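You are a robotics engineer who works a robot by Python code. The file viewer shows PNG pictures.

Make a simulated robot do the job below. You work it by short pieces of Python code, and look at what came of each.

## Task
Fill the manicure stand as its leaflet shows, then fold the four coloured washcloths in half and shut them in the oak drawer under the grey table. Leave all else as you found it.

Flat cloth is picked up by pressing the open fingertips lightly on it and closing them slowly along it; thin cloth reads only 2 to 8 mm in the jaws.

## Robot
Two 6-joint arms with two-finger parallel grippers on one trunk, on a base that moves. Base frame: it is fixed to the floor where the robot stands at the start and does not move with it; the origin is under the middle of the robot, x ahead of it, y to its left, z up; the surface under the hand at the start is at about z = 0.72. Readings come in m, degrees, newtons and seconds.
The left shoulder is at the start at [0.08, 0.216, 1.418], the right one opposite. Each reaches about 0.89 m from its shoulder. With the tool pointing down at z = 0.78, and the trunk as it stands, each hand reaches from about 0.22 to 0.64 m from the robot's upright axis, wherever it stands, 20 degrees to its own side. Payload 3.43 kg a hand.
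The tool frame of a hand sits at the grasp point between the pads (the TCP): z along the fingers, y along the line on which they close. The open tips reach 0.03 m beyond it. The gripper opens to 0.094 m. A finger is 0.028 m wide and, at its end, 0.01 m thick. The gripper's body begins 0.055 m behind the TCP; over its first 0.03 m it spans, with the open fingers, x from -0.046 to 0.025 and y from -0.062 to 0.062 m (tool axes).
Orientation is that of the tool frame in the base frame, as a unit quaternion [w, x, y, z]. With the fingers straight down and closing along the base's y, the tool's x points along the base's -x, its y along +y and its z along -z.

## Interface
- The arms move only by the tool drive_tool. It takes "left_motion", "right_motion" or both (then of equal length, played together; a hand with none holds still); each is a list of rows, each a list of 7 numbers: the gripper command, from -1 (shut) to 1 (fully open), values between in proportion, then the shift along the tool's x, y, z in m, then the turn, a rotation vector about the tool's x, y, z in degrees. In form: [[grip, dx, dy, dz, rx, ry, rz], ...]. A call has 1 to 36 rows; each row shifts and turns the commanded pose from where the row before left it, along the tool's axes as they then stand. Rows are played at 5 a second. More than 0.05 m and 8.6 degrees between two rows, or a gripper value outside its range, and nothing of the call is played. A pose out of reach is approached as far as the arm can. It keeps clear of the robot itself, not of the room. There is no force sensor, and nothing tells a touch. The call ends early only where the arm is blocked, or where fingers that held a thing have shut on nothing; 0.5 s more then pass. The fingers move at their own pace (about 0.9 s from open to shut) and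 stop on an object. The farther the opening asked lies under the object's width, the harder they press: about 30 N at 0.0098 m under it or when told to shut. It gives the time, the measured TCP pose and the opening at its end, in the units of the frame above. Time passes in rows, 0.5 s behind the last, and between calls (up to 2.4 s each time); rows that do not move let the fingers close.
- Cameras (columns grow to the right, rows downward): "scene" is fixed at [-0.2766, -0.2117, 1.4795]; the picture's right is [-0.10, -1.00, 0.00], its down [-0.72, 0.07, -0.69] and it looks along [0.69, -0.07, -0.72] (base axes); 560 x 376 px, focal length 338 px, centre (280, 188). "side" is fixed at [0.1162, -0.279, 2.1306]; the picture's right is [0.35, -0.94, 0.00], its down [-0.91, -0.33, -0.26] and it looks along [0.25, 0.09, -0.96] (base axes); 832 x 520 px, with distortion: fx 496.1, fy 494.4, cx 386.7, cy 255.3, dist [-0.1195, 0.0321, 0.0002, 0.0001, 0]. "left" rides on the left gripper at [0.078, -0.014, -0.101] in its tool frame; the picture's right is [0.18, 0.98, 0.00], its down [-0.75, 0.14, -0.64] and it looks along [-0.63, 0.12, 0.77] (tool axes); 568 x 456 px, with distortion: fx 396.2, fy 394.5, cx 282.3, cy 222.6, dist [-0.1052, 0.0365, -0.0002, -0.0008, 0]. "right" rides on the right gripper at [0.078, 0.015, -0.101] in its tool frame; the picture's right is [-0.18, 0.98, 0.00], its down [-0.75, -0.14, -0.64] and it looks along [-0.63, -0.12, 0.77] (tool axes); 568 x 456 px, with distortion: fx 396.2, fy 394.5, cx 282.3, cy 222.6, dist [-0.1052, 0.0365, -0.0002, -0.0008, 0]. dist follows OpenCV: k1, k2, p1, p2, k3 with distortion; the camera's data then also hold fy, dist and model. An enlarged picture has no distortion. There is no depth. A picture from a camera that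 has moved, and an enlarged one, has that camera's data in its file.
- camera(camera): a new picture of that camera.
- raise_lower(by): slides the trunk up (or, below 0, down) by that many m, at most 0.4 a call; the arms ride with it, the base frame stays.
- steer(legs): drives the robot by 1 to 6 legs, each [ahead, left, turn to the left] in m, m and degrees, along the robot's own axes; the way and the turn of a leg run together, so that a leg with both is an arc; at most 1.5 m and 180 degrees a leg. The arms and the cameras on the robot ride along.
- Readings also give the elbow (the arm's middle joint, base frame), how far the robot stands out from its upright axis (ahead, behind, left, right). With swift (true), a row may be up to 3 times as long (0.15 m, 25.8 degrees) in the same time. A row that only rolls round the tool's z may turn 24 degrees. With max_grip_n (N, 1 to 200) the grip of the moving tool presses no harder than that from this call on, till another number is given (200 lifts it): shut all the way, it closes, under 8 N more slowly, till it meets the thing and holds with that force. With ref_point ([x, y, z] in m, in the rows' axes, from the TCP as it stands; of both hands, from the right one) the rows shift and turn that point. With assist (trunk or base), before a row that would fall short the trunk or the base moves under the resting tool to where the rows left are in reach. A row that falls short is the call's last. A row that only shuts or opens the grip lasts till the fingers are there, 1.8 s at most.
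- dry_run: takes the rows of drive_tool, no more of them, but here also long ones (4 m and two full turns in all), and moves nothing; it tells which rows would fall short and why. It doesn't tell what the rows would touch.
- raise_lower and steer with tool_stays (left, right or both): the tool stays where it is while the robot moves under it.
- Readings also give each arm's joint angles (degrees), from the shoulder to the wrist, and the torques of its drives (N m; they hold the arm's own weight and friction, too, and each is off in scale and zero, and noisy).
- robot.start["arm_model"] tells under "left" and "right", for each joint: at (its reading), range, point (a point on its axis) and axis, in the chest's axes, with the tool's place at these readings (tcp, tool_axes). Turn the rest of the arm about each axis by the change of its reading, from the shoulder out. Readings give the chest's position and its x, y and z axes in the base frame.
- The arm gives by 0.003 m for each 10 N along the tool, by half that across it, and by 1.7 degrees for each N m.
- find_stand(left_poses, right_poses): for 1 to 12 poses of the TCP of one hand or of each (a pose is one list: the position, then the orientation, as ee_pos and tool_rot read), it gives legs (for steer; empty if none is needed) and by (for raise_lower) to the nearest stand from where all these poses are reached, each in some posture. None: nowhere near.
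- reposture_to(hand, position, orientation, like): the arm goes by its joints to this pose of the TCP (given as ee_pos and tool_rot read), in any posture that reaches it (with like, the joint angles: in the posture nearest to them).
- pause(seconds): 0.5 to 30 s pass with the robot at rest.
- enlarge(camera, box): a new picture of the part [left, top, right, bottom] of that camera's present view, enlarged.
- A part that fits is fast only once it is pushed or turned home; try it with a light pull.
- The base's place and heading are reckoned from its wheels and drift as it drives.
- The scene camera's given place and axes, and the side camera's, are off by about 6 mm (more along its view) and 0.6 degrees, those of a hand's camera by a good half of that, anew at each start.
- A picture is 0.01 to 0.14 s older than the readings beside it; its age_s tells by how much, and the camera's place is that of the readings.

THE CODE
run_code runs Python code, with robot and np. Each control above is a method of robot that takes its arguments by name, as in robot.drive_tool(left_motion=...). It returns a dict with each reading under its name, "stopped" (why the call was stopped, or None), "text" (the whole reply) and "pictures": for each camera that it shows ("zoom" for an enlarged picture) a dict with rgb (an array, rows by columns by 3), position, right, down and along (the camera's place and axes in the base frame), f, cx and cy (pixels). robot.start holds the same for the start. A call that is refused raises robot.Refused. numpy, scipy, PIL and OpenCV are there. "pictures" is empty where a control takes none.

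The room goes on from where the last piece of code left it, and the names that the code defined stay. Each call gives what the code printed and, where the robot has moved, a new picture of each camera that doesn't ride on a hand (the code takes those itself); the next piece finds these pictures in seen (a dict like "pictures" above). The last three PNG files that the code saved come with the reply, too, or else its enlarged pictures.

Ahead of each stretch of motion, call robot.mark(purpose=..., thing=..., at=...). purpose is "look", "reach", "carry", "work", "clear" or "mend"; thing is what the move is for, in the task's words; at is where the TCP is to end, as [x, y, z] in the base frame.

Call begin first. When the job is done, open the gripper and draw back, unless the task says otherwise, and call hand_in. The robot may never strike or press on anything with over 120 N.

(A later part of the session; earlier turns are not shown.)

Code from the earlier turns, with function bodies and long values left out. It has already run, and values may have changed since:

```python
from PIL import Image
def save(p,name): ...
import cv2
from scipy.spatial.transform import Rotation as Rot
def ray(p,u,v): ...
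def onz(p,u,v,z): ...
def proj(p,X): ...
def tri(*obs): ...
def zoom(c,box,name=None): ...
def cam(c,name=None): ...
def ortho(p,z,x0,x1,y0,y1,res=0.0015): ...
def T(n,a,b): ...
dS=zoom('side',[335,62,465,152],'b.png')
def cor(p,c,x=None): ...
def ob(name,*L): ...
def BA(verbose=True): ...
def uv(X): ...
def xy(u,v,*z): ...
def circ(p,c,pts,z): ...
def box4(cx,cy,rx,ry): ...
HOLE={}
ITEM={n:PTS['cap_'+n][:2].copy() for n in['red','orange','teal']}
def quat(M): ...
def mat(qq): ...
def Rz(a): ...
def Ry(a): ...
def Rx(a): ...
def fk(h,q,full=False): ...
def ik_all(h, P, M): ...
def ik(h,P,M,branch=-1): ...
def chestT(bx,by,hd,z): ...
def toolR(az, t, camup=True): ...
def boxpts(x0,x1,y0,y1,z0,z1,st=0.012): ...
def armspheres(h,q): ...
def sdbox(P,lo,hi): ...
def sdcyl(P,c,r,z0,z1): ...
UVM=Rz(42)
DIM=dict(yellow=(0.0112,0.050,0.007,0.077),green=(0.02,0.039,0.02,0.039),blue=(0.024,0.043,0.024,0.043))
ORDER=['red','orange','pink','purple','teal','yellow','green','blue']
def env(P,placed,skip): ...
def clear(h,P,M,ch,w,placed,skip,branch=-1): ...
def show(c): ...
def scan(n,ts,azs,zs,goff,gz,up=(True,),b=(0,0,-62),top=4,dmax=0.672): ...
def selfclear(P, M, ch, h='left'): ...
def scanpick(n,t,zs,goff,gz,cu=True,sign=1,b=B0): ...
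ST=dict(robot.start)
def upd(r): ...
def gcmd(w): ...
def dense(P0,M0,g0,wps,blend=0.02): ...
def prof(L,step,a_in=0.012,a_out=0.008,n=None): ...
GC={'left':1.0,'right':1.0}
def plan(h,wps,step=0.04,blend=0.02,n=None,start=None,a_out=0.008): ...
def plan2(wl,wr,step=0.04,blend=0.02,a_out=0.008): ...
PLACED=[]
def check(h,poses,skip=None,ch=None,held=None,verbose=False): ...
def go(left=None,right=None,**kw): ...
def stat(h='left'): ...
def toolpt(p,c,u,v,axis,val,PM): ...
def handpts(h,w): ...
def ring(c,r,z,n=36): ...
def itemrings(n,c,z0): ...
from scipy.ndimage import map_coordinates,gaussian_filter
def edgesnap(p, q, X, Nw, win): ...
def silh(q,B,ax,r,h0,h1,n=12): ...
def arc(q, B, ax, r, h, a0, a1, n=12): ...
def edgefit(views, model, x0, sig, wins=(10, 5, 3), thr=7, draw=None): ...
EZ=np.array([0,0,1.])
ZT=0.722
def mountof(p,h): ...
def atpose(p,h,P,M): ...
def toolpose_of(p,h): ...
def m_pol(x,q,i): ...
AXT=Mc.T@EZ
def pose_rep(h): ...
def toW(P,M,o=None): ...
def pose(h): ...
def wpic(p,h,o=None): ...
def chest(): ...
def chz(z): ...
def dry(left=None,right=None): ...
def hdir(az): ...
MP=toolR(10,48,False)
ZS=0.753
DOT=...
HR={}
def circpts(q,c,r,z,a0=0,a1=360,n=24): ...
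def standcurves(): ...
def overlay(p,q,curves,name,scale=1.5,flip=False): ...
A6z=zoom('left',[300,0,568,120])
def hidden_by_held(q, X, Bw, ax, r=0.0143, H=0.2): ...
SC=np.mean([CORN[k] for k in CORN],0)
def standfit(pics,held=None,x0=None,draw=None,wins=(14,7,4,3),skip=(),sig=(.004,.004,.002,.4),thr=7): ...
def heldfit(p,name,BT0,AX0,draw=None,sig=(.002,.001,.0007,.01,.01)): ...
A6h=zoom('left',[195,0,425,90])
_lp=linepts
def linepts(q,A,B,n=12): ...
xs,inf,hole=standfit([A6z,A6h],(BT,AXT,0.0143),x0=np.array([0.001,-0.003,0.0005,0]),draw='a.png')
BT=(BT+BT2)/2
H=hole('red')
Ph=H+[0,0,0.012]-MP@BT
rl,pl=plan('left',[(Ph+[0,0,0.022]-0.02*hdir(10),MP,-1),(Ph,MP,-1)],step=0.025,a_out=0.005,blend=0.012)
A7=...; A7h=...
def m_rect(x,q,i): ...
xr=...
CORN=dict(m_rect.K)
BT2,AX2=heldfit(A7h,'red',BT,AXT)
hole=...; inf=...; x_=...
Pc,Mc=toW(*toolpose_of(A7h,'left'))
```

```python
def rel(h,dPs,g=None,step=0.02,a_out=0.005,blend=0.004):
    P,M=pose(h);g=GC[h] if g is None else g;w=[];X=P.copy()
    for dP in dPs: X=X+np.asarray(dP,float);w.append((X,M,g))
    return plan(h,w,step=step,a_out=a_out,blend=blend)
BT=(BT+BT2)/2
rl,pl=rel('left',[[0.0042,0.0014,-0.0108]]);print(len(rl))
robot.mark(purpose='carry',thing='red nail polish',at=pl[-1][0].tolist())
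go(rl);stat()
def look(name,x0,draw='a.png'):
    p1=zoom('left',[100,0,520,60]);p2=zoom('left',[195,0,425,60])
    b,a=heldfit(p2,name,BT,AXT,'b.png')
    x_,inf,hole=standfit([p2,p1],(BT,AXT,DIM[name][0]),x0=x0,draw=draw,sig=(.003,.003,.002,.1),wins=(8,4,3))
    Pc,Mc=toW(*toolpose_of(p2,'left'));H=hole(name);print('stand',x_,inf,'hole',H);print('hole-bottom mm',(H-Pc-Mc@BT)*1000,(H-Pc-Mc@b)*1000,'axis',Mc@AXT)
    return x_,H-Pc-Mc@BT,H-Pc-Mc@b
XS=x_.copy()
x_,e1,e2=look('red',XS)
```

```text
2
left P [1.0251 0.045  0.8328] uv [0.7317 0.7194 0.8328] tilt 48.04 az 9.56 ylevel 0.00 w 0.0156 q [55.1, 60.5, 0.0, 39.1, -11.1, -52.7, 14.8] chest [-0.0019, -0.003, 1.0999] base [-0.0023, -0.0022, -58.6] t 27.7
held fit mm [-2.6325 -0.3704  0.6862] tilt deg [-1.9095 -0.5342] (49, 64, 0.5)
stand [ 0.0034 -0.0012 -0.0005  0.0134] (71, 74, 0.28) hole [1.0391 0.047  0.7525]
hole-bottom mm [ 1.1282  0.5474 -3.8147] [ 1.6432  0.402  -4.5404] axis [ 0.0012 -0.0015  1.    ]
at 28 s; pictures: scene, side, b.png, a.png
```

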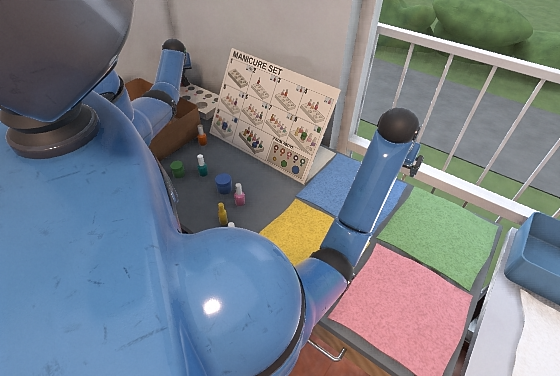

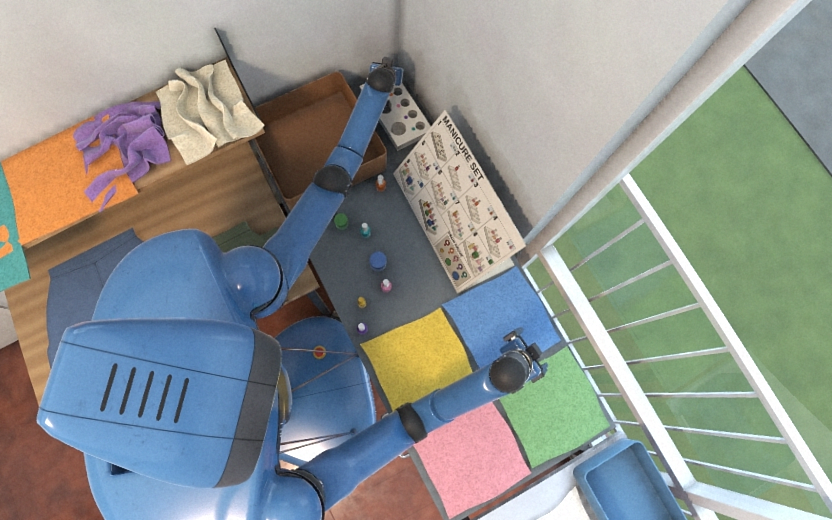

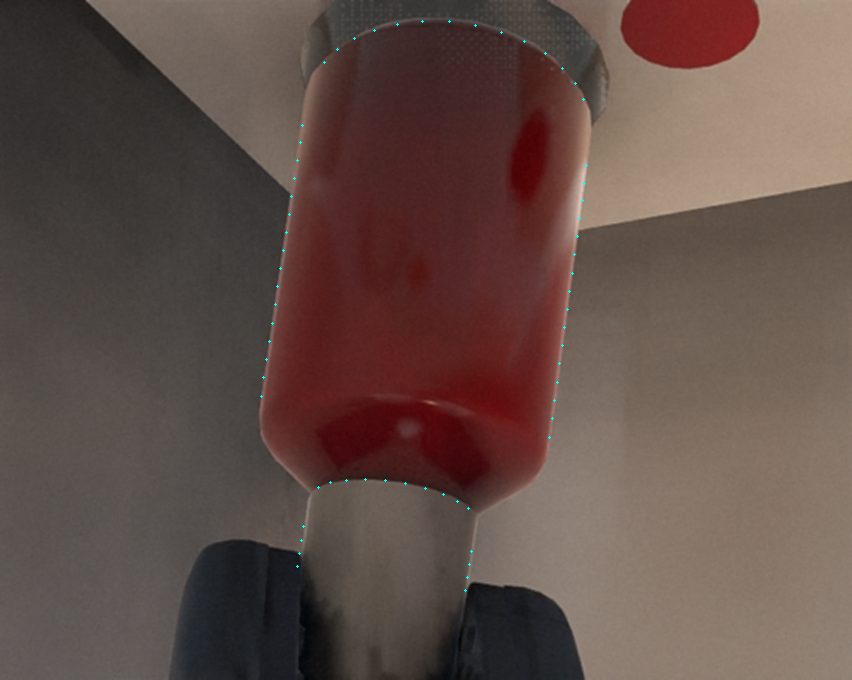

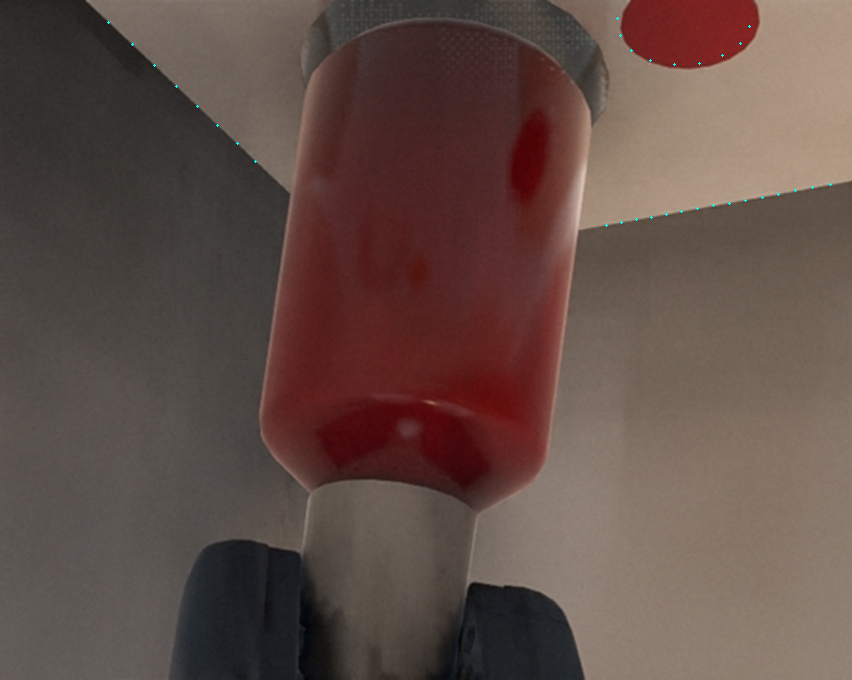

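```python
print(ST['left_joint torques'])
rl,pl=rel('left',[[0.0008,0.0004,-0.002],[0,0,-0.009]],step=0.004,blend=0.001);print(len(rl))
robot.mark(purpose='carry',thing='red nail polish',at=pl[-1][0].tolist())
go(rl);stat();print(ST['left_joint torques'],pl[-1][0])
x_,e1,e2=look('red',x_)
```

```text
[0.18, 22.52, -0.32, 7.83, -0.11, 0.87, -0.04]
3
left P [1.0249 0.0448 0.8211] uv [0.7317 0.7191 0.8211] tilt 48.05 az 9.71 ylevel 0.06 w 0.0156 q [55.1, 60.3, 0.0, 37.4, -11.4, -50.9, 15.2] chest [-0.0018, -0.003, 1.0999] base [-0.0023, -0.0022, -58.6] t 28.7
[0.07, 23.45, -0.34, 7.18, -0.21, 0.97, -0.05] [1.0259 0.0454 0.8218]
held fit mm [-1.3883 -0.0314  0.252 ] tilt deg [ 0.0777 -0.0127] (35, 42, 0.48)
stand [ 0.0027 -0.0015 -0.0003  0.0227] (95, 104, 0.33) hole [1.0384 0.0467 0.7527]
hole-bottom mm [0.4861 0.5832 8.2899] [1.938  0.8466 8.0361] axis [ 0.0015 -0.0017  1.    ]
at 29 s; pictures: scene, side, b.png, a.png
```

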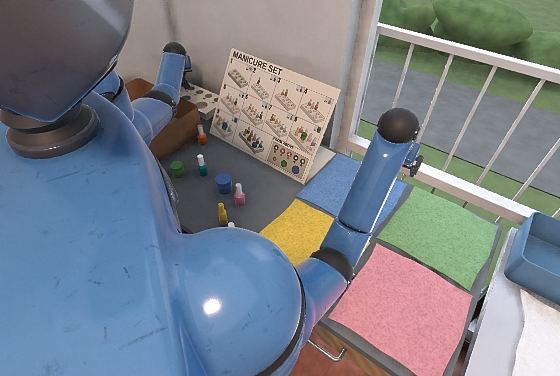

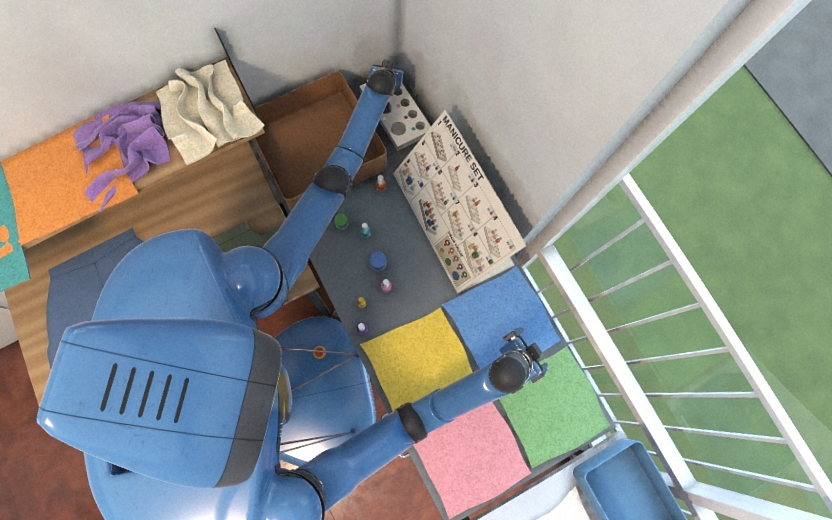

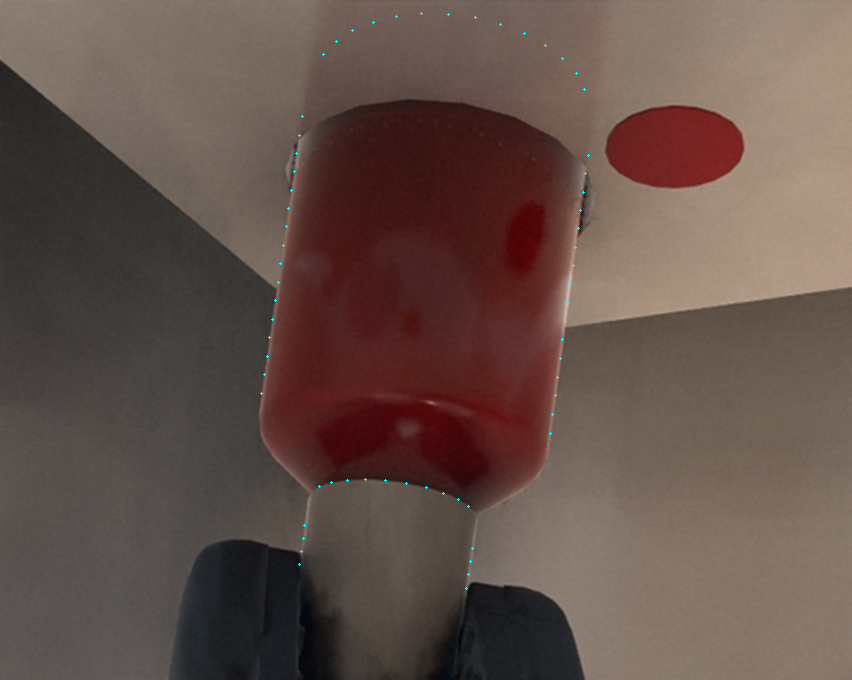

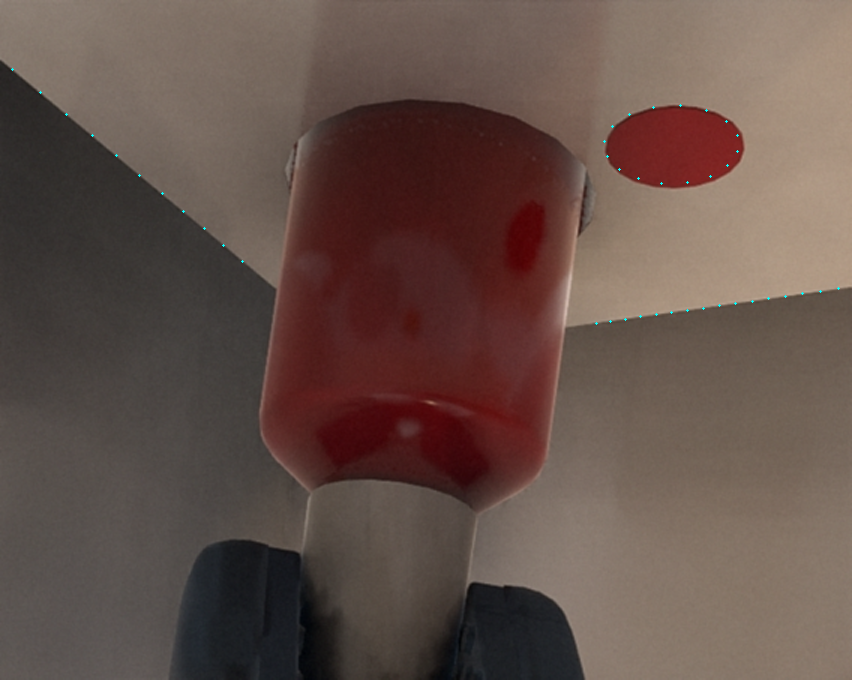

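```python
rl,pl=rel('left',[[0.0004,0.0003,-0.0135]],step=0.005,blend=0.001);print(len(rl))
robot.mark(purpose='carry',thing='red nail polish',at=pl[-1][0].tolist())
go(rl);stat();print(ST['left_joint torques'],pl[-1][0])
pa=zoom('left',[195,0,425,60],'a.png')
robot.mark(purpose='clear',thing='red nail polish',at=pose('left')[0].tolist())
go([[gcmd(0.032),0,0,0,0,0,0]]);stat();print(ST['left_joint torques'])
pb=zoom('left',[195,0,425,60],'b.png')
```

```text
3
left P [1.0255 0.0454 0.8105] uv [0.7317 0.7199 0.8105] tilt 48.15 az 9.56 ylevel -0.00 w 0.0156 q [55.2, 60.7, 0.0, 34.5, -11.8, -48.2, 15.9] chest [-0.0028, -0.003, 1.0999] base [-0.0024, -0.0022, -58.6] t 29.5
[-0.1, 20.25, -0.39, 6.33, -0.04, 0.41, 0.02] [1.0253 0.0451 0.8076]
left P [1.0259 0.0452 0.8084] uv [0.7322 0.7201 0.8084] tilt 47.69 az 9.76 ylevel 0.19 w 0.0316 q [55.1, 61.1, 0.0, 33.6, -11.9, -48.3, 15.9] chest [-0.0021, -0.003, 1.0998] base [-0.0023, -0.0022, -58.6] t 30.6
[0.04, 22.92, 0.02, 7.35, -0.11, 0.84, 0.03]
at 31 s; pictures: scene, side, a.png, b.png
```

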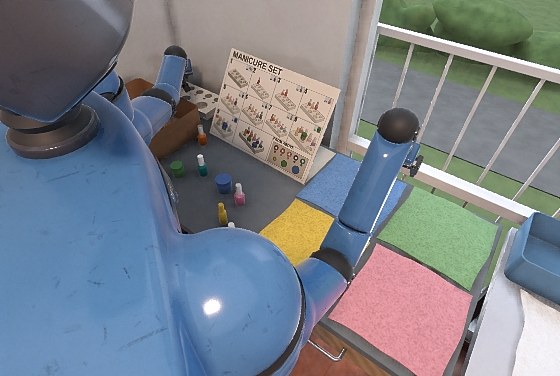

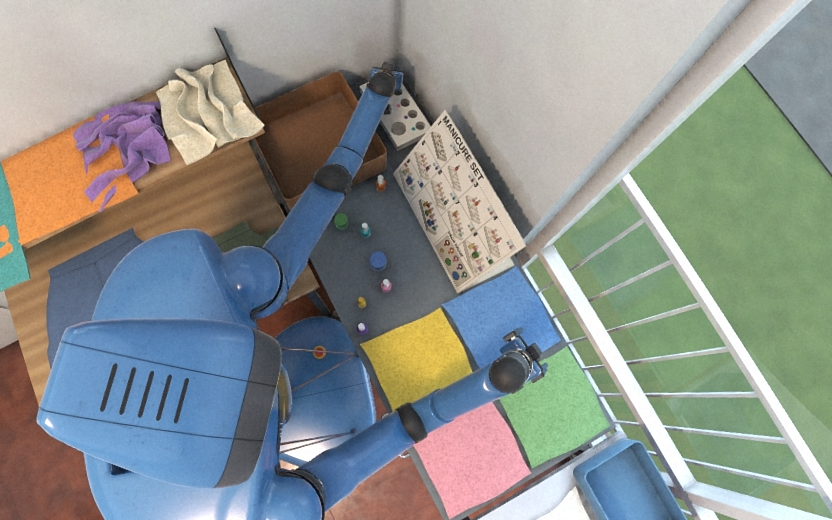

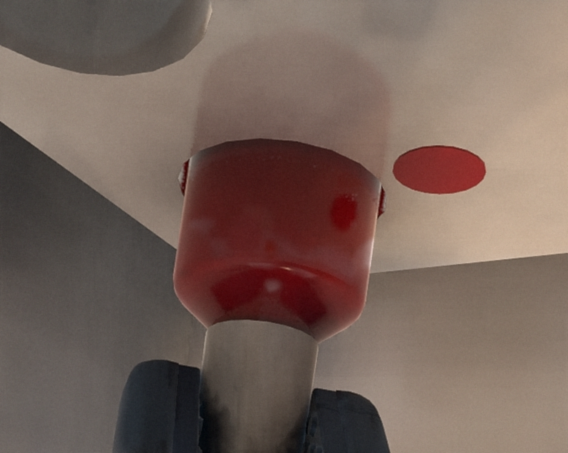

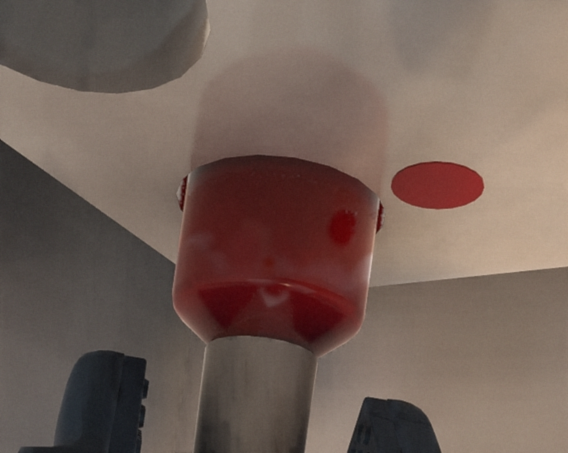

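```python
im=np.asarray(dS['rgb']).astype(float);g=gaussian_filter(im.mean(2),0.8)
qd=cor(dS,'side')
out=[]
for n in['blue','green','orange']:
    c=proj(qd,np.r_[HOLE[n],ZS]);x0,y0=int(c[0]-55),int(c[1]-55);cr=g[y0:y0+110,x0:x0+110]
    cr=np.clip((cr-80)/(170-80),0,1)*255;cr=cv2.cvtColor(cv2.resize(cr.astype(np.uint8),None,fx=4,fy=4,interpolation=cv2.INTER_CUBIC),cv2.COLOR_GRAY2RGB)
    for dep,col in[(0.019,(255,0,0)),(0.025,(0,120,255))]:
        for a in proj(qd,ring(HOLE[n],HR[n],ZS-dep,20)): cv2.circle(cr,(int((a[0]-x0+.5)*4),int((a[1]-y0+.5)*4)),1,col,-1)
    out.append(cr)
Image.fromarray(np.hstack(out)).save('a.png')
```

```text
at 31 s; pictures: a.png
```

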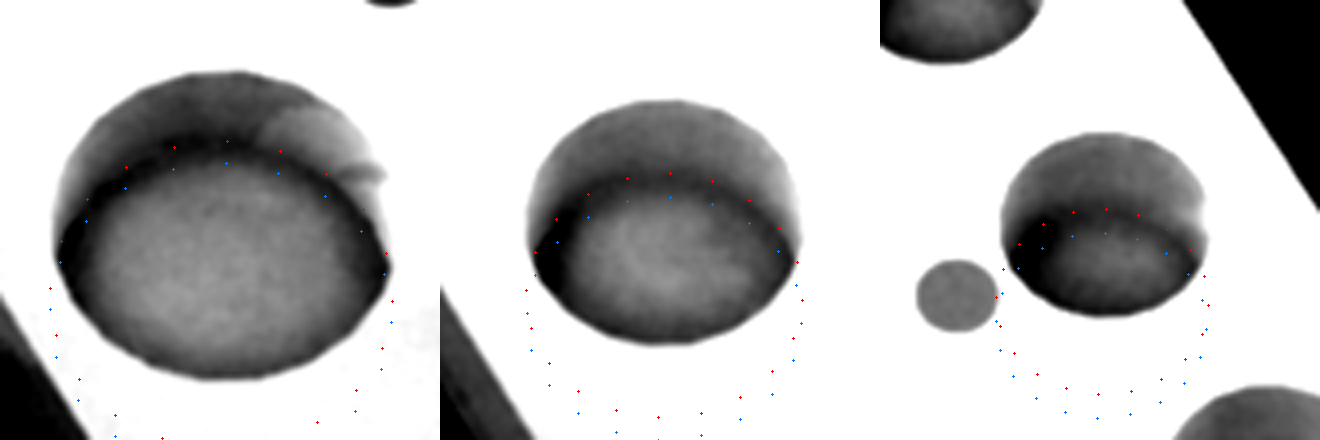

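```python
PLACED=['red'];XS=np.array([0.0027,-0.0014,-0.0003,0.02]);ZH=0.7335
def env(P,placed,skip):
    U=P@UVM.T;D={}
    D['table']=sdbox(U,[0.243,-0.52,0.69],[0.80,0.80,0.723]);D['bench']=sdbox(U,[-1,0.228,0.69],[0.238,0.8,0.745])
    D['shelf']=sdbox(U,[-1,0.56,0.7],[0.29,0.8,1.15])
    D['tub']=sdbox(U,[0.258,0.452,0.7],[0.603,0.8,0.831]);D['wall']=np.minimum(0.80-U[:,0],0.80-U[:,1])
    D['stand']=sdbox(U,[0.643,0.505,0.7],[0.772,0.76,0.753])
    a=np.arctan2(0.147,0.26);Lx=(U[:,0]-0.594)*np.sin(a)+(U[:,2]-0.722)*np.cos(a);Ln=(U[:,0]-0.594)*np.cos(a)-(U[:,2]-0.722)*np.sin(a)
    D['leaflet']=np.minimum(sdbox(np.stack([Lx,U[:,1],Ln],1),[0,0.018,0],[0.30,0.443,0.006]),sdbox(U,[0.59,0.018,0.7],[0.79,0.443,0.727]))
    for n in ORDER:
        if n==skip: continue
        c=HOLE[n]+XS[:2] if n in placed else ITEM[n];z=ZH if n in placed else ZT;r,hh,r2,h2=DIM[n]
        D[n]=np.minimum(sdcyl(P,c,r,z,z+hh),sdcyl(P,c,r2,z,z+h2))
    return D
def trunk(z,**kw):
    r=upd(robot.raise_lower(by=float(z-chest()[0][2]),**kw))
    if r['stopped'] or r.get('cut short'): print('TRUNK',r['stopped'],r.get('cut short'))
GH={n:0.0645 for n in ORDER[:5]};GO={n:0.017 for n in ORDER[:5]}
def grasp_pose(n,az,t,c=None):
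    M=toolR(az,t,False);c=ITEM[n] if c is None else c;return np.r_[c,ZT+GH[n]]-GO[n]*M[:,2],M
def place_pose(n,az,t,up=0):
    M=toolR(az,t,False);return np.r_[HOLE[n]+XS[:2],ZH+GH[n]+up]-GO[n]*M[:,2],M
for t in[43,45]:
  for z in[1.22,1.25]:
    for az in[38,45,52]: print(t,z,az,show(clear('left',*grasp_pose('orange',az,t),chz(z),0.036,PLACED,'orange')))
  for z in[1.15,1.18]:
    for az in[5,10]: print('place',t,z,az,show(clear('left',*place_pose('orange',az,t),chz(z),0.032,PLACED,'orange')))
zp=1.24;P,M=pose('left');Pup=P+[0,0,zp-chest()[0][2]]
Pg,Mg=grasp_pose('orange',45,44);Ppre=Pg-0.05*Mg[:,2]
rl,pl=plan('left',[(np.array([0.78,0.02,0.94]),toolR(22,45,False),gcmd(0.04)),(Ppre+[0.0,0.0,0.075],toolR(42,44,False),gcmd(0.044)),(Ppre,Mg,gcmd(0.044))],start=(Pup,M),blend=0.04)
check('left',pl,'orange',chz(zp))
```

```text
43 1.22 38 q=[ 28.   7.   0. 105. -39. -91.  59.] D=0.476 hand 0.009 tub arm 0.045 bench jm 24
43 1.22 45 q=[ 28.  10.   0. 101. -41. -95.  65.] D=0.490 hand 0.012 tub arm 0.051 bench jm 20
43 1.22 52 q=[  27.   13.    0.   98.  -43. -100.   71.] D=0.505 hand 0.011 tub arm 0.056 yellow jm 15
43 1.25 38 q=[ 28.   6.   0. 100. -39. -87.  62.] D=0.493 hand 0.009 tub arm 0.071 bench jm 28
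43 1.25 45 q=[ 28.   9.   0.  97. -41. -92.  68.] D=0.507 hand 0.012 tub arm 0.072 yellow jm 23
43 1.25 52 q=[ 27.  12.   0.  93. -43. -96.  74.] D=0.522 hand 0.011 tub arm 0.071 yellow jm 19
place 43 1.15 5 q=[ 53.  55.   0.  40.  -8. -53.  12.] D=0.664 hand 0.008 red arm 0.060 tub jm 38
place 43 1.15 10 q=[ 52.  55.   0.  38. -13. -53.  20.] D=0.667 hand 0.010 red arm 0.065 tub jm 36
place 43 1.18 5 q=[ 53.  55.   0.  33.  -9. -46.  13.] D=0.673 hand 0.008 red arm 0.060 tub jm 31
place 43 1.18 10 q=[ 52.  57.   0.  30. -15. -46.  22.] D=0.676 hand 0.010 red arm 0.065 tub jm 28
45 1.22 38 q=[ 28.   7.   0. 104. -41. -90.  60.] D=0.477 hand 0.009 tub arm 0.044 bench jm 25
45 1.22 45 q=[ 27.   9.   0. 101. -43. -94.  66.] D=0.492 hand 0.012 tub arm 0.049 bench jm 21
45 1.22 52 q=[ 26.  12.   0.  97. -45. -99.  71.] D=0.507 hand 0.011 tub arm 0.054 yellow jm 16
45 1.25 38 q=[ 28.   6.   0. 100. -41. -86.  63.] D=0.495 hand 0.009 tub arm 0.070 bench jm 29
45 1.25 45 q=[ 27.   9.   0.  96. -43. -91.  69.] D=0.509 hand 0.012 tub arm 0.070 yellow jm 24
45 1.25 52 q=[ 26.  11.   0.  93. -45. -95.  75.] D=0.524 hand 0.011 tub arm 0.069 yellow jm 20
place 45 1.15 5 q=[ 53.  53.   0.  43.  -8. -51.  12.] D=0.660 hand 0.008 red arm 0.054 tub jm 41
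place 45 1.15 10 q=[ 52.  54.   0.  41. -14. -52.  20.] D=0.663 hand 0.010 red arm 0.058 tub jm 39
place 45 1.18 5 q=[ 53.  53.   0.  36.  -9. -45.  13.] D=0.670 hand 0.008 red arm 0.056 tub jm 34
place 45 1.18 10 q=[ 52.  55.   0.  34. -15. -45.  22.] D=0.672 hand 0.010 red arm 0.061 tub jm 32
left 17 rows {'hand': (0.032, 'wall', 0), 'arm': (0.06, 'yellow', 16), 'jm': (10, 12), 'held': (9,)} Dmax 0.665 end q [  22.    9.    0.  105.  -44. -100.   66.]
at 31 s; pictures: none, as the robot has not moved
```

```python
robot.mark(purpose='clear',thing='red nail polish',at=Pup.tolist())
trunk(zp);stat()
rl,pl=plan('left',[(np.array([0.78,0.02,0.94]),toolR(22,45,False),gcmd(0.04)),(Ppre+[0.0,0.0,0.075],toolR(42,44,False),gcmd(0.044)),(Ppre,Mg,gcmd(0.044))],blend=0.04)
def itemfit(n,draw='a.png',box=[150,0,450,200],c0=None):
    p=zoom('left',box);q=wpic(p,'left');r,hh,r2,h2=DIM[n];c0=ITEM[n] if c0 is None else c0
    def model(x,q,i):
        B=np.r_[x[:2],ZT+x[2]]
        if n in ORDER[:5]: return [silh(q,B,EZ,r,0.006,0.032,12),silh(q,B,EZ,r2,0.045,0.070,10),arc(q,B,EZ,r2,0.0412,-60,60,8),arc(q,B,EZ,r2-0.0007,0.0748,125,235,8)]
        if n=='yellow': return [silh(q,B,EZ,r,0.006,0.040,12),silh(q,B,EZ,r2,0.056,0.072,10),arc(q,B,EZ,r2-0.0007,h2,125,235,8),arc(q,B,EZ,r-0.0004,0.0003,-60,60,8)]
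        return [silh(q,B,EZ,r,0.003,hh-0.003,14),arc(q,B,EZ,r-0.0008,hh,110,250,16),arc(q,B,EZ,r-0.0004,0.0003,-70,70,16)]
    x,inf=edgefit([(p,q)],model,[*c0,0],[.004,.004,.0012],wins=(22,12,6,3),draw=draw,thr=5)
    print(n,'at',x,'shift mm',(x[:2]-c0)*1000,inf);return x
if dry(rl):
    robot.mark(purpose='reach',thing='orange nail polish',at=Ppre.tolist())
    go(rl);stat();print(Ppre)
    xi=itemfit('orange');cam('left','b.png')
```

```text
left P [1.0256 0.0449 0.947 ] uv [0.7322 0.7196 0.947 ] tilt 47.55 az 9.65 ylevel 0.25 w 0.0316 q [55.1, 60.9, 0.0, 33.9, -11.9, -48.3, 15.9] chest [-0.0015, -0.0033, 1.2404] base [-0.0024, -0.0022, -58.6] t 32.9
left P [ 0.6523 -0.0854  0.8344] uv [0.5419 0.373  0.8344] tilt 43.95 az 45.11 ylevel -0.57 w 0.0439 q [22.4, 9.3, 0.0, 104.4, -43.8, -99.9, 66.9] chest [-0.0019, -0.0031, 1.2404] base [-0.0023, -0.0022, -58.6] t 36.4
[ 0.6504 -0.0837  0.8347]
orange at [ 0.6839 -0.0536 -0.0001] shift mm [ 0.6134 -2.7927] (59, 60, 0.44)
at 36 s; pictures: scene, side, a.png, b.png
```

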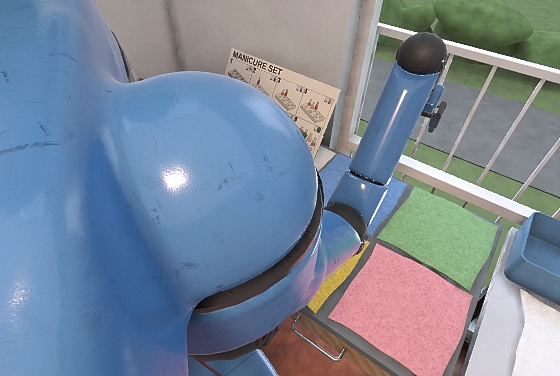

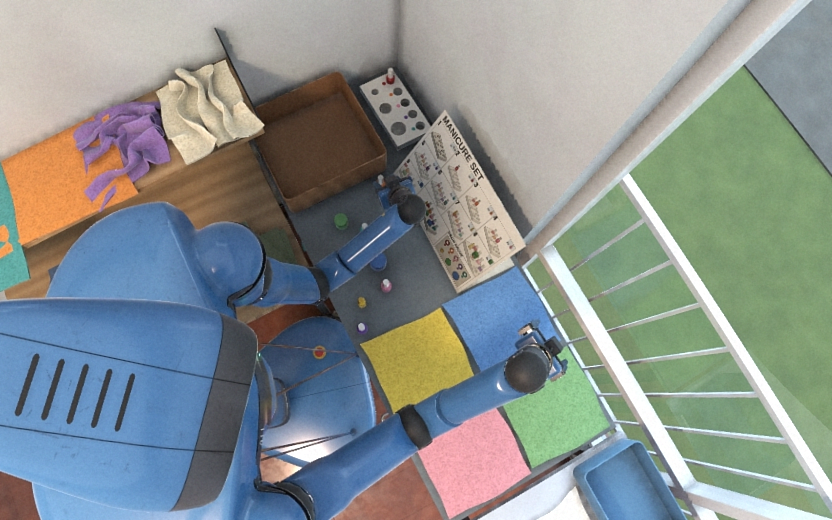

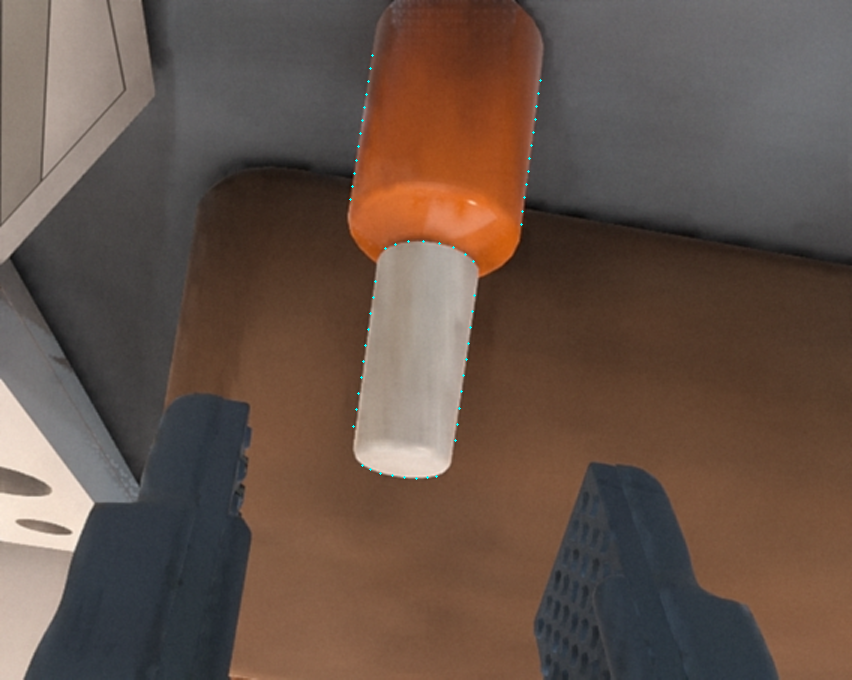

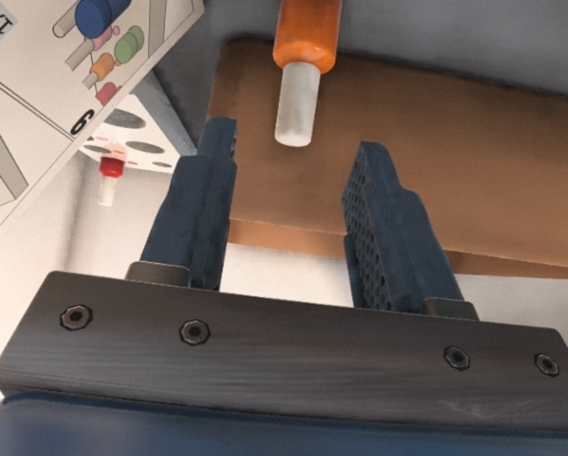

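```python
p=cam('left');q=wpic(p,'left')
print('tub base',uv(onz(q,345,55,ZT)),uv(onz(q,500,82,ZT)),'rim',uv(onz(q,280,225,0.83)),uv(onz(q,520,262,0.83)))
CMD={h:pose(h) for h in['left','right']}
def blendpose(A,B,k):
    return A[0]+k*(B[0]-A[0]),A[1]@Rot.from_rotvec(k*Rot.from_matrix(A[1].T@B[1]).as_rotvec()).as_matrix()
def sync(h,k=0.4):
    m=pose(h);e=np.linalg.norm(m[0]-CMD[h][0]);a=np.degrees(Rot.from_matrix(m[1].T@CMD[h][1]).magnitude())
    CMD[h]=m if (e>0.006 or a>2) else blendpose(CMD[h],m,k)
_plan=plan
def plan(h,wps,step=0.04,blend=0.02,n=None,start=None,a_out=0.008): return _plan(h,wps,step,blend,n,start or CMD[h],a_out)
def go(left=None,right=None,k=0.35,**kw):
    a={}
    if left is not None: a['left_motion']=left
    if right is not None: a['right_motion']=right
    r=upd(robot.drive_tool(**a,**kw))
    for h,rows in[('left',left),('right',right)]:
        if rows is None: continue
        GC[h]=rows[-1][0];P,M=CMD[h]
        for w in rows: P=P+M@np.array(w[1:4]);M=M@Rot.from_rotvec(w[4:7],degrees=True).as_matrix()
        CMD[h]=(P,M)
        if r['stopped'] or r.get('cut short'): CMD[h]=pose(h)
        elif k: sync(h,k)
    if r['stopped'] or r.get('cut short'): print('STOPPED',r['stopped'],r.get('cut short'))
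    return r
def trunk(z,**kw):
    z0=chest()[0][2];r=upd(robot.raise_lower(by=float(z-z0),**kw))
    if r['stopped'] or r.get('cut short'): print('TRUNK',r['stopped'],r.get('cut short'))
    for h in CMD:
        if kw.get('tool_stays') not in(h,'both'): CMD[h]=(CMD[h][0]+[0,0,chest()[0][2]-z0],CMD[h][1])
        sync(h,0.3)
def rel(h,dPs,g=None,step=0.02,a_out=0.005,blend=0.004):
    P,M=CMD[h];g=GC[h] if g is None else g;w=[];X=P.copy()
    for dP in dPs: X=X+np.asarray(dP,float);w.append((X,M,g))
    return plan(h,w,step=step,a_out=a_out,blend=blend)
LABEL=dict(red='red nail polish',orange='orange nail polish',pink='pink nail polish',purple='purple nail polish',teal='teal nail polish',yellow='yellow bottle',green='green jar',blue='blue jar')
def take(n,c,az,t,wopen=0.034,force=15):
    global BT,AXT
    Pg,Mg=grasp_pose(n,az,t,c)
    rl,pl=plan('left',[(Pg,Mg,gcmd(wopen))],step=0.02,a_out=0.005);check('left',pl,n)
    robot.mark(purpose='reach',thing=LABEL[n],at=Pg.tolist())
    go(rl);xi=itemfit(n,None,[195,0,425,190],c);stat();print(Pg)
    go([[-1,0,0,0,0,0,0]],max_grip_n=force);print('grip',ST['left_grip_width'])
    p=zoom('left',[195,0,425,60] if t>38 else [195,0,425,185]);Pc,Mc=toW(*toolpose_of(p,'left'))
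    BT=Mc.T@(np.r_[xi[:2],ZT+xi[2]]-Pc);AXT=Mc.T@EZ;BT[1]=-0.0006+(BT[1]+0.0006)*0.3
    b,a=heldfit(p,n,BT,AXT,'b.png',sig=(.0007,.001,.0005,.004,.008));print('BT',BT,b);BT=b
take('orange',xi[:2],45,44)
```

```text
tub base [0.5171 0.4663 0.722 ] [0.4194 0.4619 0.722 ] rim [0.5415 0.4628 0.83  ] [0.3917 0.4725 0.83  ]
left 5 rows {'hand': (0.014, 'tub', 4), 'arm': (0.061, 'yellow', 0), 'jm': (16, 0), 'held': (9,)} Dmax 0.504 end q [ 27.   9.   0.  98. -42. -93.  68.]
orange at [ 0.6838 -0.0536  0.0001] shift mm [-0.0854  0.003 ] (45, 48, 0.35)
left P [ 0.6754 -0.0618  0.7982] uv [0.5433 0.406  0.7982] tilt 43.90 az 45.06 ylevel 0.27 w 0.0337 q [26.9, 9.3, 0.0, 97.7, -42.3, -92.7, 67.8] chest [-0.002, -0.0031, 1.2404] base [-0.0023, -0.0022, -58.6] t 37.8
[ 0.6756 -0.062   0.7987]
grip 0.0156
held fit mm [-0.0461 -0.6298  0.3959] tilt deg [-0.9596 -1.0312] (60, 63, 0.27)
BT [ 0.045  -0.0005  0.0628] [ 0.0439 -0.      0.0632]
at 39 s; pictures: scene, side, b.png
```

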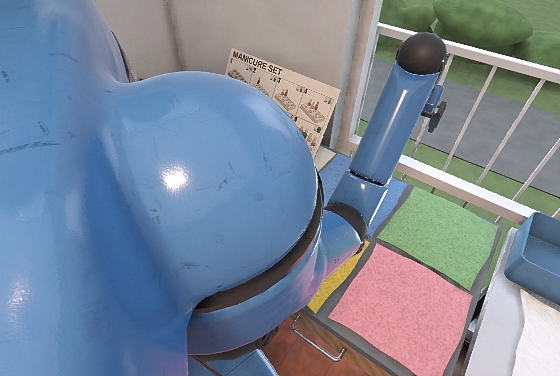

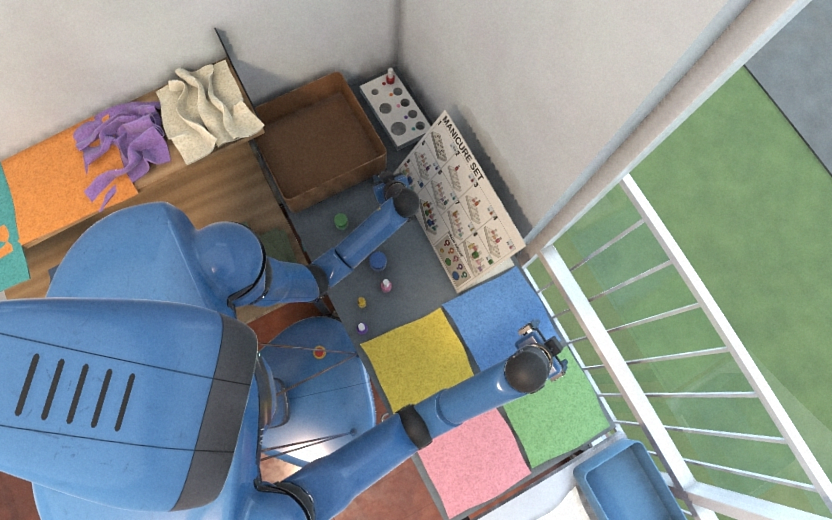

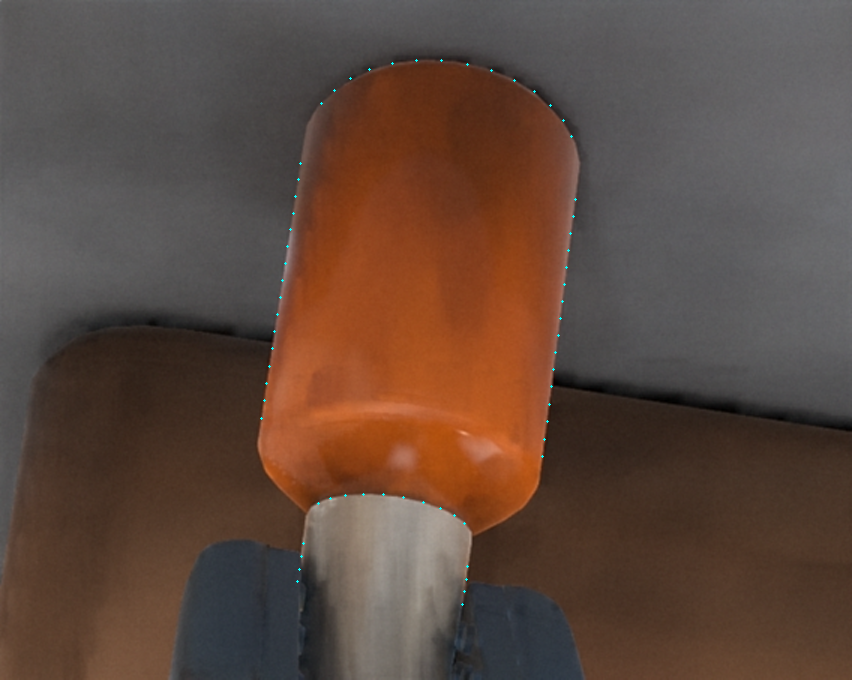

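```python
BT=np.array([0.0448,-0.0002,0.0628])
def heldfit(p,name,BT0,AX0,draw=None,sig=(.001,.001,.0007,.006,.01)):
    Pc,Mc=toolpose_of(p,'left');q=cor(p,'left');B0=Pc+Mc@BT0;a0=Mc@AX0;r=DIM[name][0]
    f=np.cross(Mc[:,1],a0);f/=np.linalg.norm(f);f*=np.sign(f@Mc[:,2]);l=np.cross(a0,f);hg=GH[name]
    def BA_(x):
        ax=a0+x[3]*f+x[4]*l;ax/=np.linalg.norm(ax);return B0+a0*hg+x[0]*f+x[1]*l+x[2]*a0-ax*hg,ax
    def model(x,q,i):
        B,ax=BA_(x)
        if name in ORDER[:5]: return [silh(q,B,ax,r,0.004,0.032,16),silh(q,B,ax,0.0083,0.044,0.048,4),arc(q,B,ax,0.0083,0.0414,-60,60,10),arc(q,B,ax,r-0.0007,0.0009,-65,65,14)]
        hh=DIM[name][1];return [silh(q,B,ax,r,0.003,hh*0.62,16),arc(q,B,ax,r-0.0007,0.0009,-75,75,24)]
    x,inf=edgefit([(p,q)],model,np.zeros(5),sig,draw=draw,wins=(8,4,3),thr=5);B,ax=BA_(x)
    print('held fit mm',x[:3]*1000,'tilt deg',np.degrees(x[3:]),inf)
    return Mc.T@(B-Pc),Mc.T@ax
def upright(az,t):
    M=toolR(az,t,False);a=M@AXT;rv=np.cross(a,EZ);return Rot.from_rotvec(rv).as_matrix()@M
def carry(n,az,t,zpl,via,up=0.008,back=0.0,run=True,blend=0.04):
    global MP
    MP=upright(az,t);Ph=np.r_[HOLE[n]+XS[:2],ZS+up]-MP@BT-back*hdir(az);dz=zpl-chest()[0][2]
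    if abs(dz)<0.01: dz=0
    P,M=CMD['left'];W=[(np.array(v[0]),toolR(v[1],t,False),-1) for v in via]+[(Ph-[0,0,dz],MP,-1)]
    rl,pl=plan('left',W,blend=blend);check('left',pl,n,held=BT)
    if dz: check('left',[(Ph-[0,0,dz*k],MP,-1) for k in[0]],n,chz(zpl),BT)
    print('end',show(clear('left',Ph-[0,0,up+0.0195],MP,chz(zpl),2*DIM[n][2]+0.012,PLACED,n)))
    if dry(rl) and run:
        robot.mark(purpose='carry',thing=LABEL[n],at=Ph.tolist())
        go(rl)
        if dz: trunk(zpl)
        stat();print(Ph)
P=CMD['left'][0]
carry('orange',10,44,1.165,[(P+[-0.004,-0.004,0.135],42),(np.array([0.85,0.0,0.95]),18)],run=False)
```

```text
left 16 rows {'hand': (0.014, 'tub', 0), 'arm': (0.066, 'yellow', 0), 'jm': (9, 4), 'held': (0.021, 'tub', 0)} Dmax 0.663 end q [ 52.  55.   0.  41. -14. -54.  19.]
left 1 rows {'hand': (0.021, 'red', 0), 'arm': (0.074, 'wall', 0), 'jm': (39, 0), 'held': (0.019, 'red', 0)} Dmax 0.663 end q [ 52.  55.   0.  41. -14. -54.  19.]
end q=[ 52.  56.   0.  35. -15. -49.  21.] D=0.671 hand 0.009 red arm 0.064 tub jm 33
at 39 s; pictures: scene, side
```

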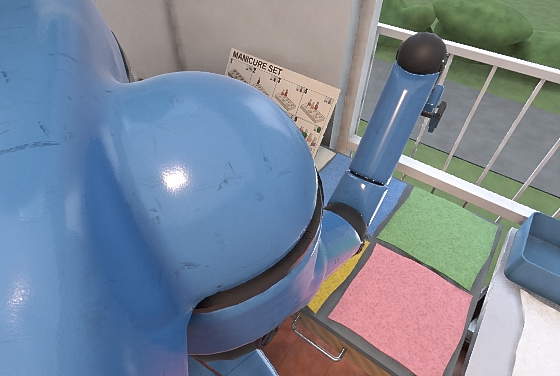

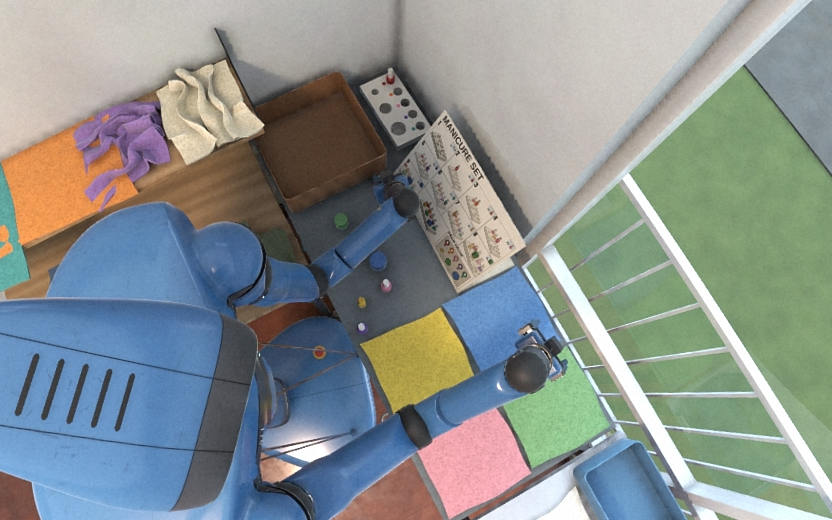

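```python
carry('orange',10,44,1.165,[(P+[-0.004,-0.004,0.135],42),(np.array([0.85,0.0,0.95]),18)])
def look(name,x0,t=45,draw='a.png'):
    y0=int(np.clip((44-t)*6.5-40,0,200))
    p1=zoom('left',[100,0,520,60] if t>38 else [60,0,560,400]);p2=zoom('left',[195,y0,425,y0+184])
    b,a=heldfit(p2,name,BT,AXT,'b.png')
    x_,inf,hole=standfit([p1,p2],(BT,AXT,DIM[name][0]),x0=x0,draw=draw,sig=(.003,.003,.002,.1),wins=(12,6,3))
    Pc,Mc=toW(*toolpose_of(p2,'left'));H=hole(name);print('stand',x_,inf,'hole',H);print('hole-bottom mm',(H-Pc-Mc@BT)*1000,(H-Pc-Mc@b)*1000,'axis',Mc@AXT,Mc@a)
    return x_,H-Pc-Mc@BT,H-Pc-Mc@b
x_,e1,e2=look('orange',XS)
```

```text
left 16 rows {'hand': (0.014, 'tub', 0), 'arm': (0.066, 'yellow', 0), 'jm': (9, 4), 'held': (0.021, 'tub', 0)} Dmax 0.663 end q [ 52.  55.   0.  41. -14. -54.  19.]
left 1 rows {'hand': (0.021, 'red', 0), 'arm': (0.074, 'wall', 0), 'jm': (39, 0), 'held': (0.019, 'red', 0)} Dmax 0.663 end q [ 52.  55.   0.  41. -14. -54.  19.]
end q=[ 52.  56.   0.  35. -15. -49.  21.] D=0.671 hand 0.009 red arm 0.064 tub jm 33
left P [0.9959 0.0082 0.8404] uv [0.7346 0.6725 0.8404] tilt 43.96 az 10.25 ylevel 0.51 w 0.0156 q [51.7, 54.7, 0.0, 42.5, -13.8, -55.2, 19.2] chest [-0.0021, -0.0029, 1.1643] base [-0.0023, -0.0022, -58.6] t 45.2
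[0.9964 0.0082 0.8373]
held fit mm [ 0.6264 -0.8423 -0.1927] tilt deg [ 0.2361 -0.7022] (53, 57, 0.4)
stand [ 0.0033 -0.0014 -0.0004  0.3328] (100, 109, 0.35) hole [1.0079 0.0107 0.7526]
hole-bottom mm [  0.53     0.0827 -11.5179] [  0.1657   0.0697 -11.331 ] axis [-0.001  -0.0022  1.    ] [ 0.0052 -0.0136  0.9999]
at 45 s; pictures: scene, side, b.png, a.png
```

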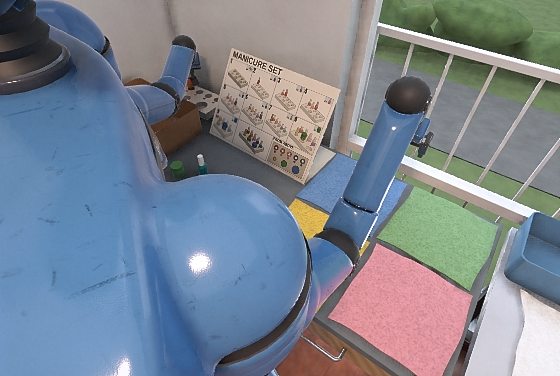

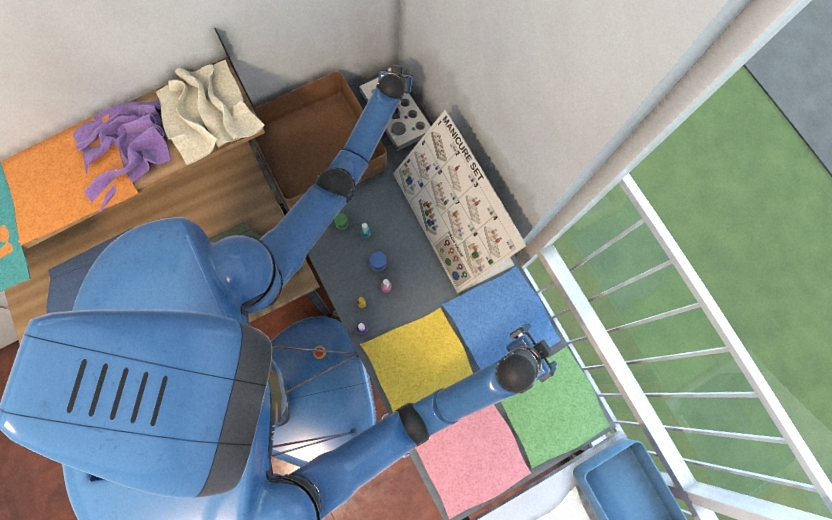

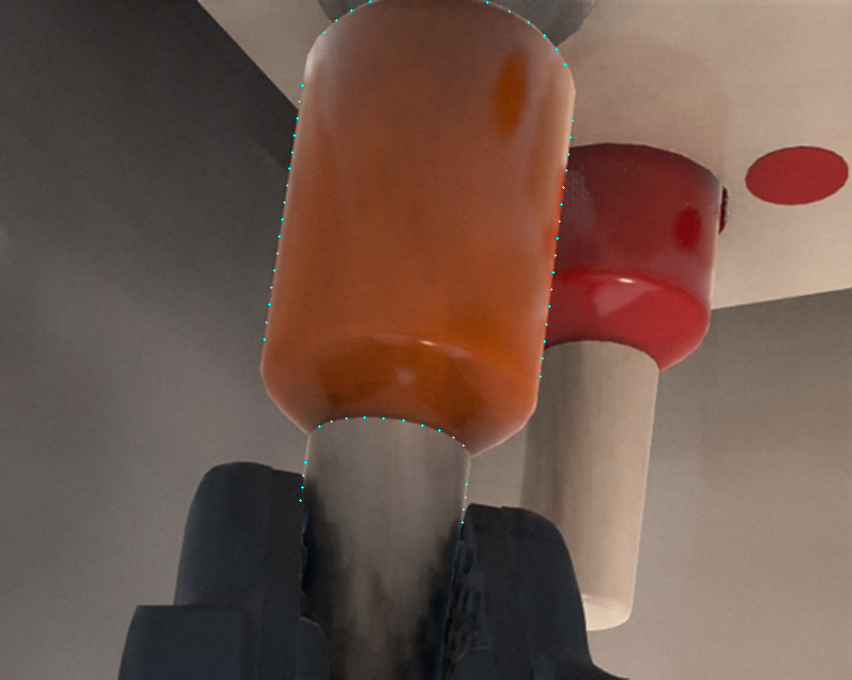

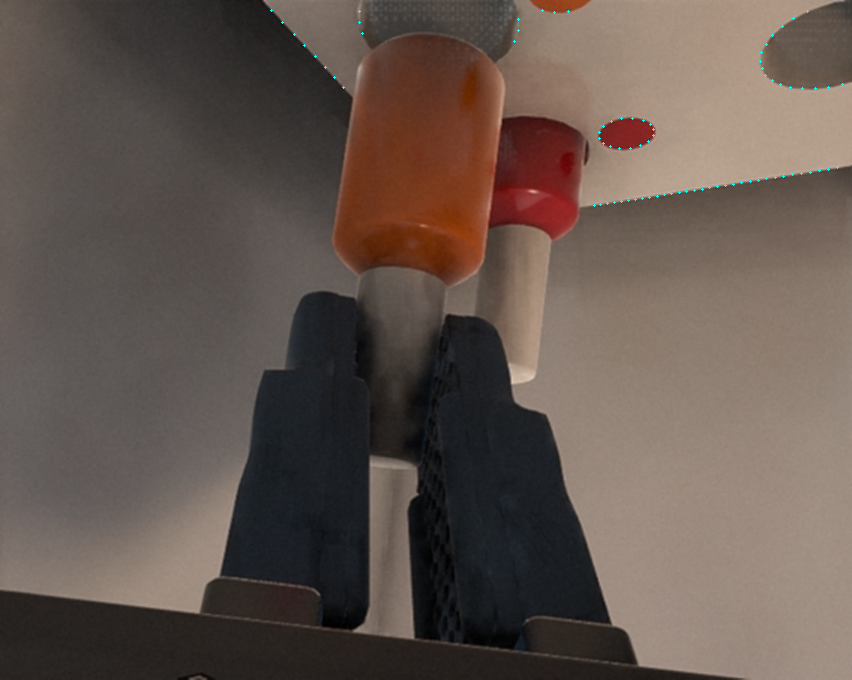

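```python
def insert(n,e,t,wopen=0.029,depth=0.019,first=0.005):
    P0=pose('left')[0];tq0=ST['left_joint torques']
    rl,pl=rel('left',[[e[0],e[1],e[2]*0.6],[0,0,e[2]*0.4-first]],step=0.005,blend=0.001)
    robot.mark(purpose='carry',thing=LABEL[n],at=(pl[-1][0]-[0,0,depth-first]).tolist())
    go(rl,k=0);print('moved mm',(pose('left')[0]-P0)*1000,'asked',np.r_[e[:2],e[2]-first]*1000,tq0,ST['left_joint torques'])
    x_,e1,e2=look(n,XS,t)
    if min(e1[2],e2[2])<first-0.002:
        print('NOT IN');return False
    rl,pl=rel('left',[[np.clip(e1[0],-.001,.001)*0.4,np.clip(e2[1],-.001,.001)*0.4,-(depth-e1[2])]],step=0.006,blend=0.001)
    P0=pose('left')[0];go(rl,k=0);print('moved mm',(pose('left')[0]-P0)*1000,depth-e1[2],ST['left_joint torques'])
    robot.mark(purpose='clear',thing=LABEL[n],at=pose('left')[0].tolist())
    go([[gcmd(wopen),0,0,0,0,0,0]],k=0.3);stat();cam('left','c.png');PLACED.append(n);return True
insert('orange',(e1+e2)/2,44)
```

```text
moved mm [ -0.0878  -0.5023 -11.1   ] asked [  0.3478   0.0762 -16.4244] [0.2, 21.85, -0.01, 7.44, -0.3, 0.95, 0.03] [0.58, 16.73, -0.09, 4.73, -0.19, 0.23, 0.04]
held fit mm [ 0.5773 -0.8467 -0.1669] tilt deg [ 0.1686 -0.684 ] (51, 57, 0.34)
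stand [ 0.0036 -0.0014 -0.0008  0.3601] (117, 132, 0.36) hole [1.0081 0.0108 0.7522]
hole-bottom mm [ 0.3977  0.6264 -0.78  ] [ 0.0016  0.6333 -0.6206] axis [-0.0067 -0.0017  1.    ] [-0.0017 -0.013   0.9999]
NOT IN
at 46 s; pictures: scene, side, b.png, a.png
```

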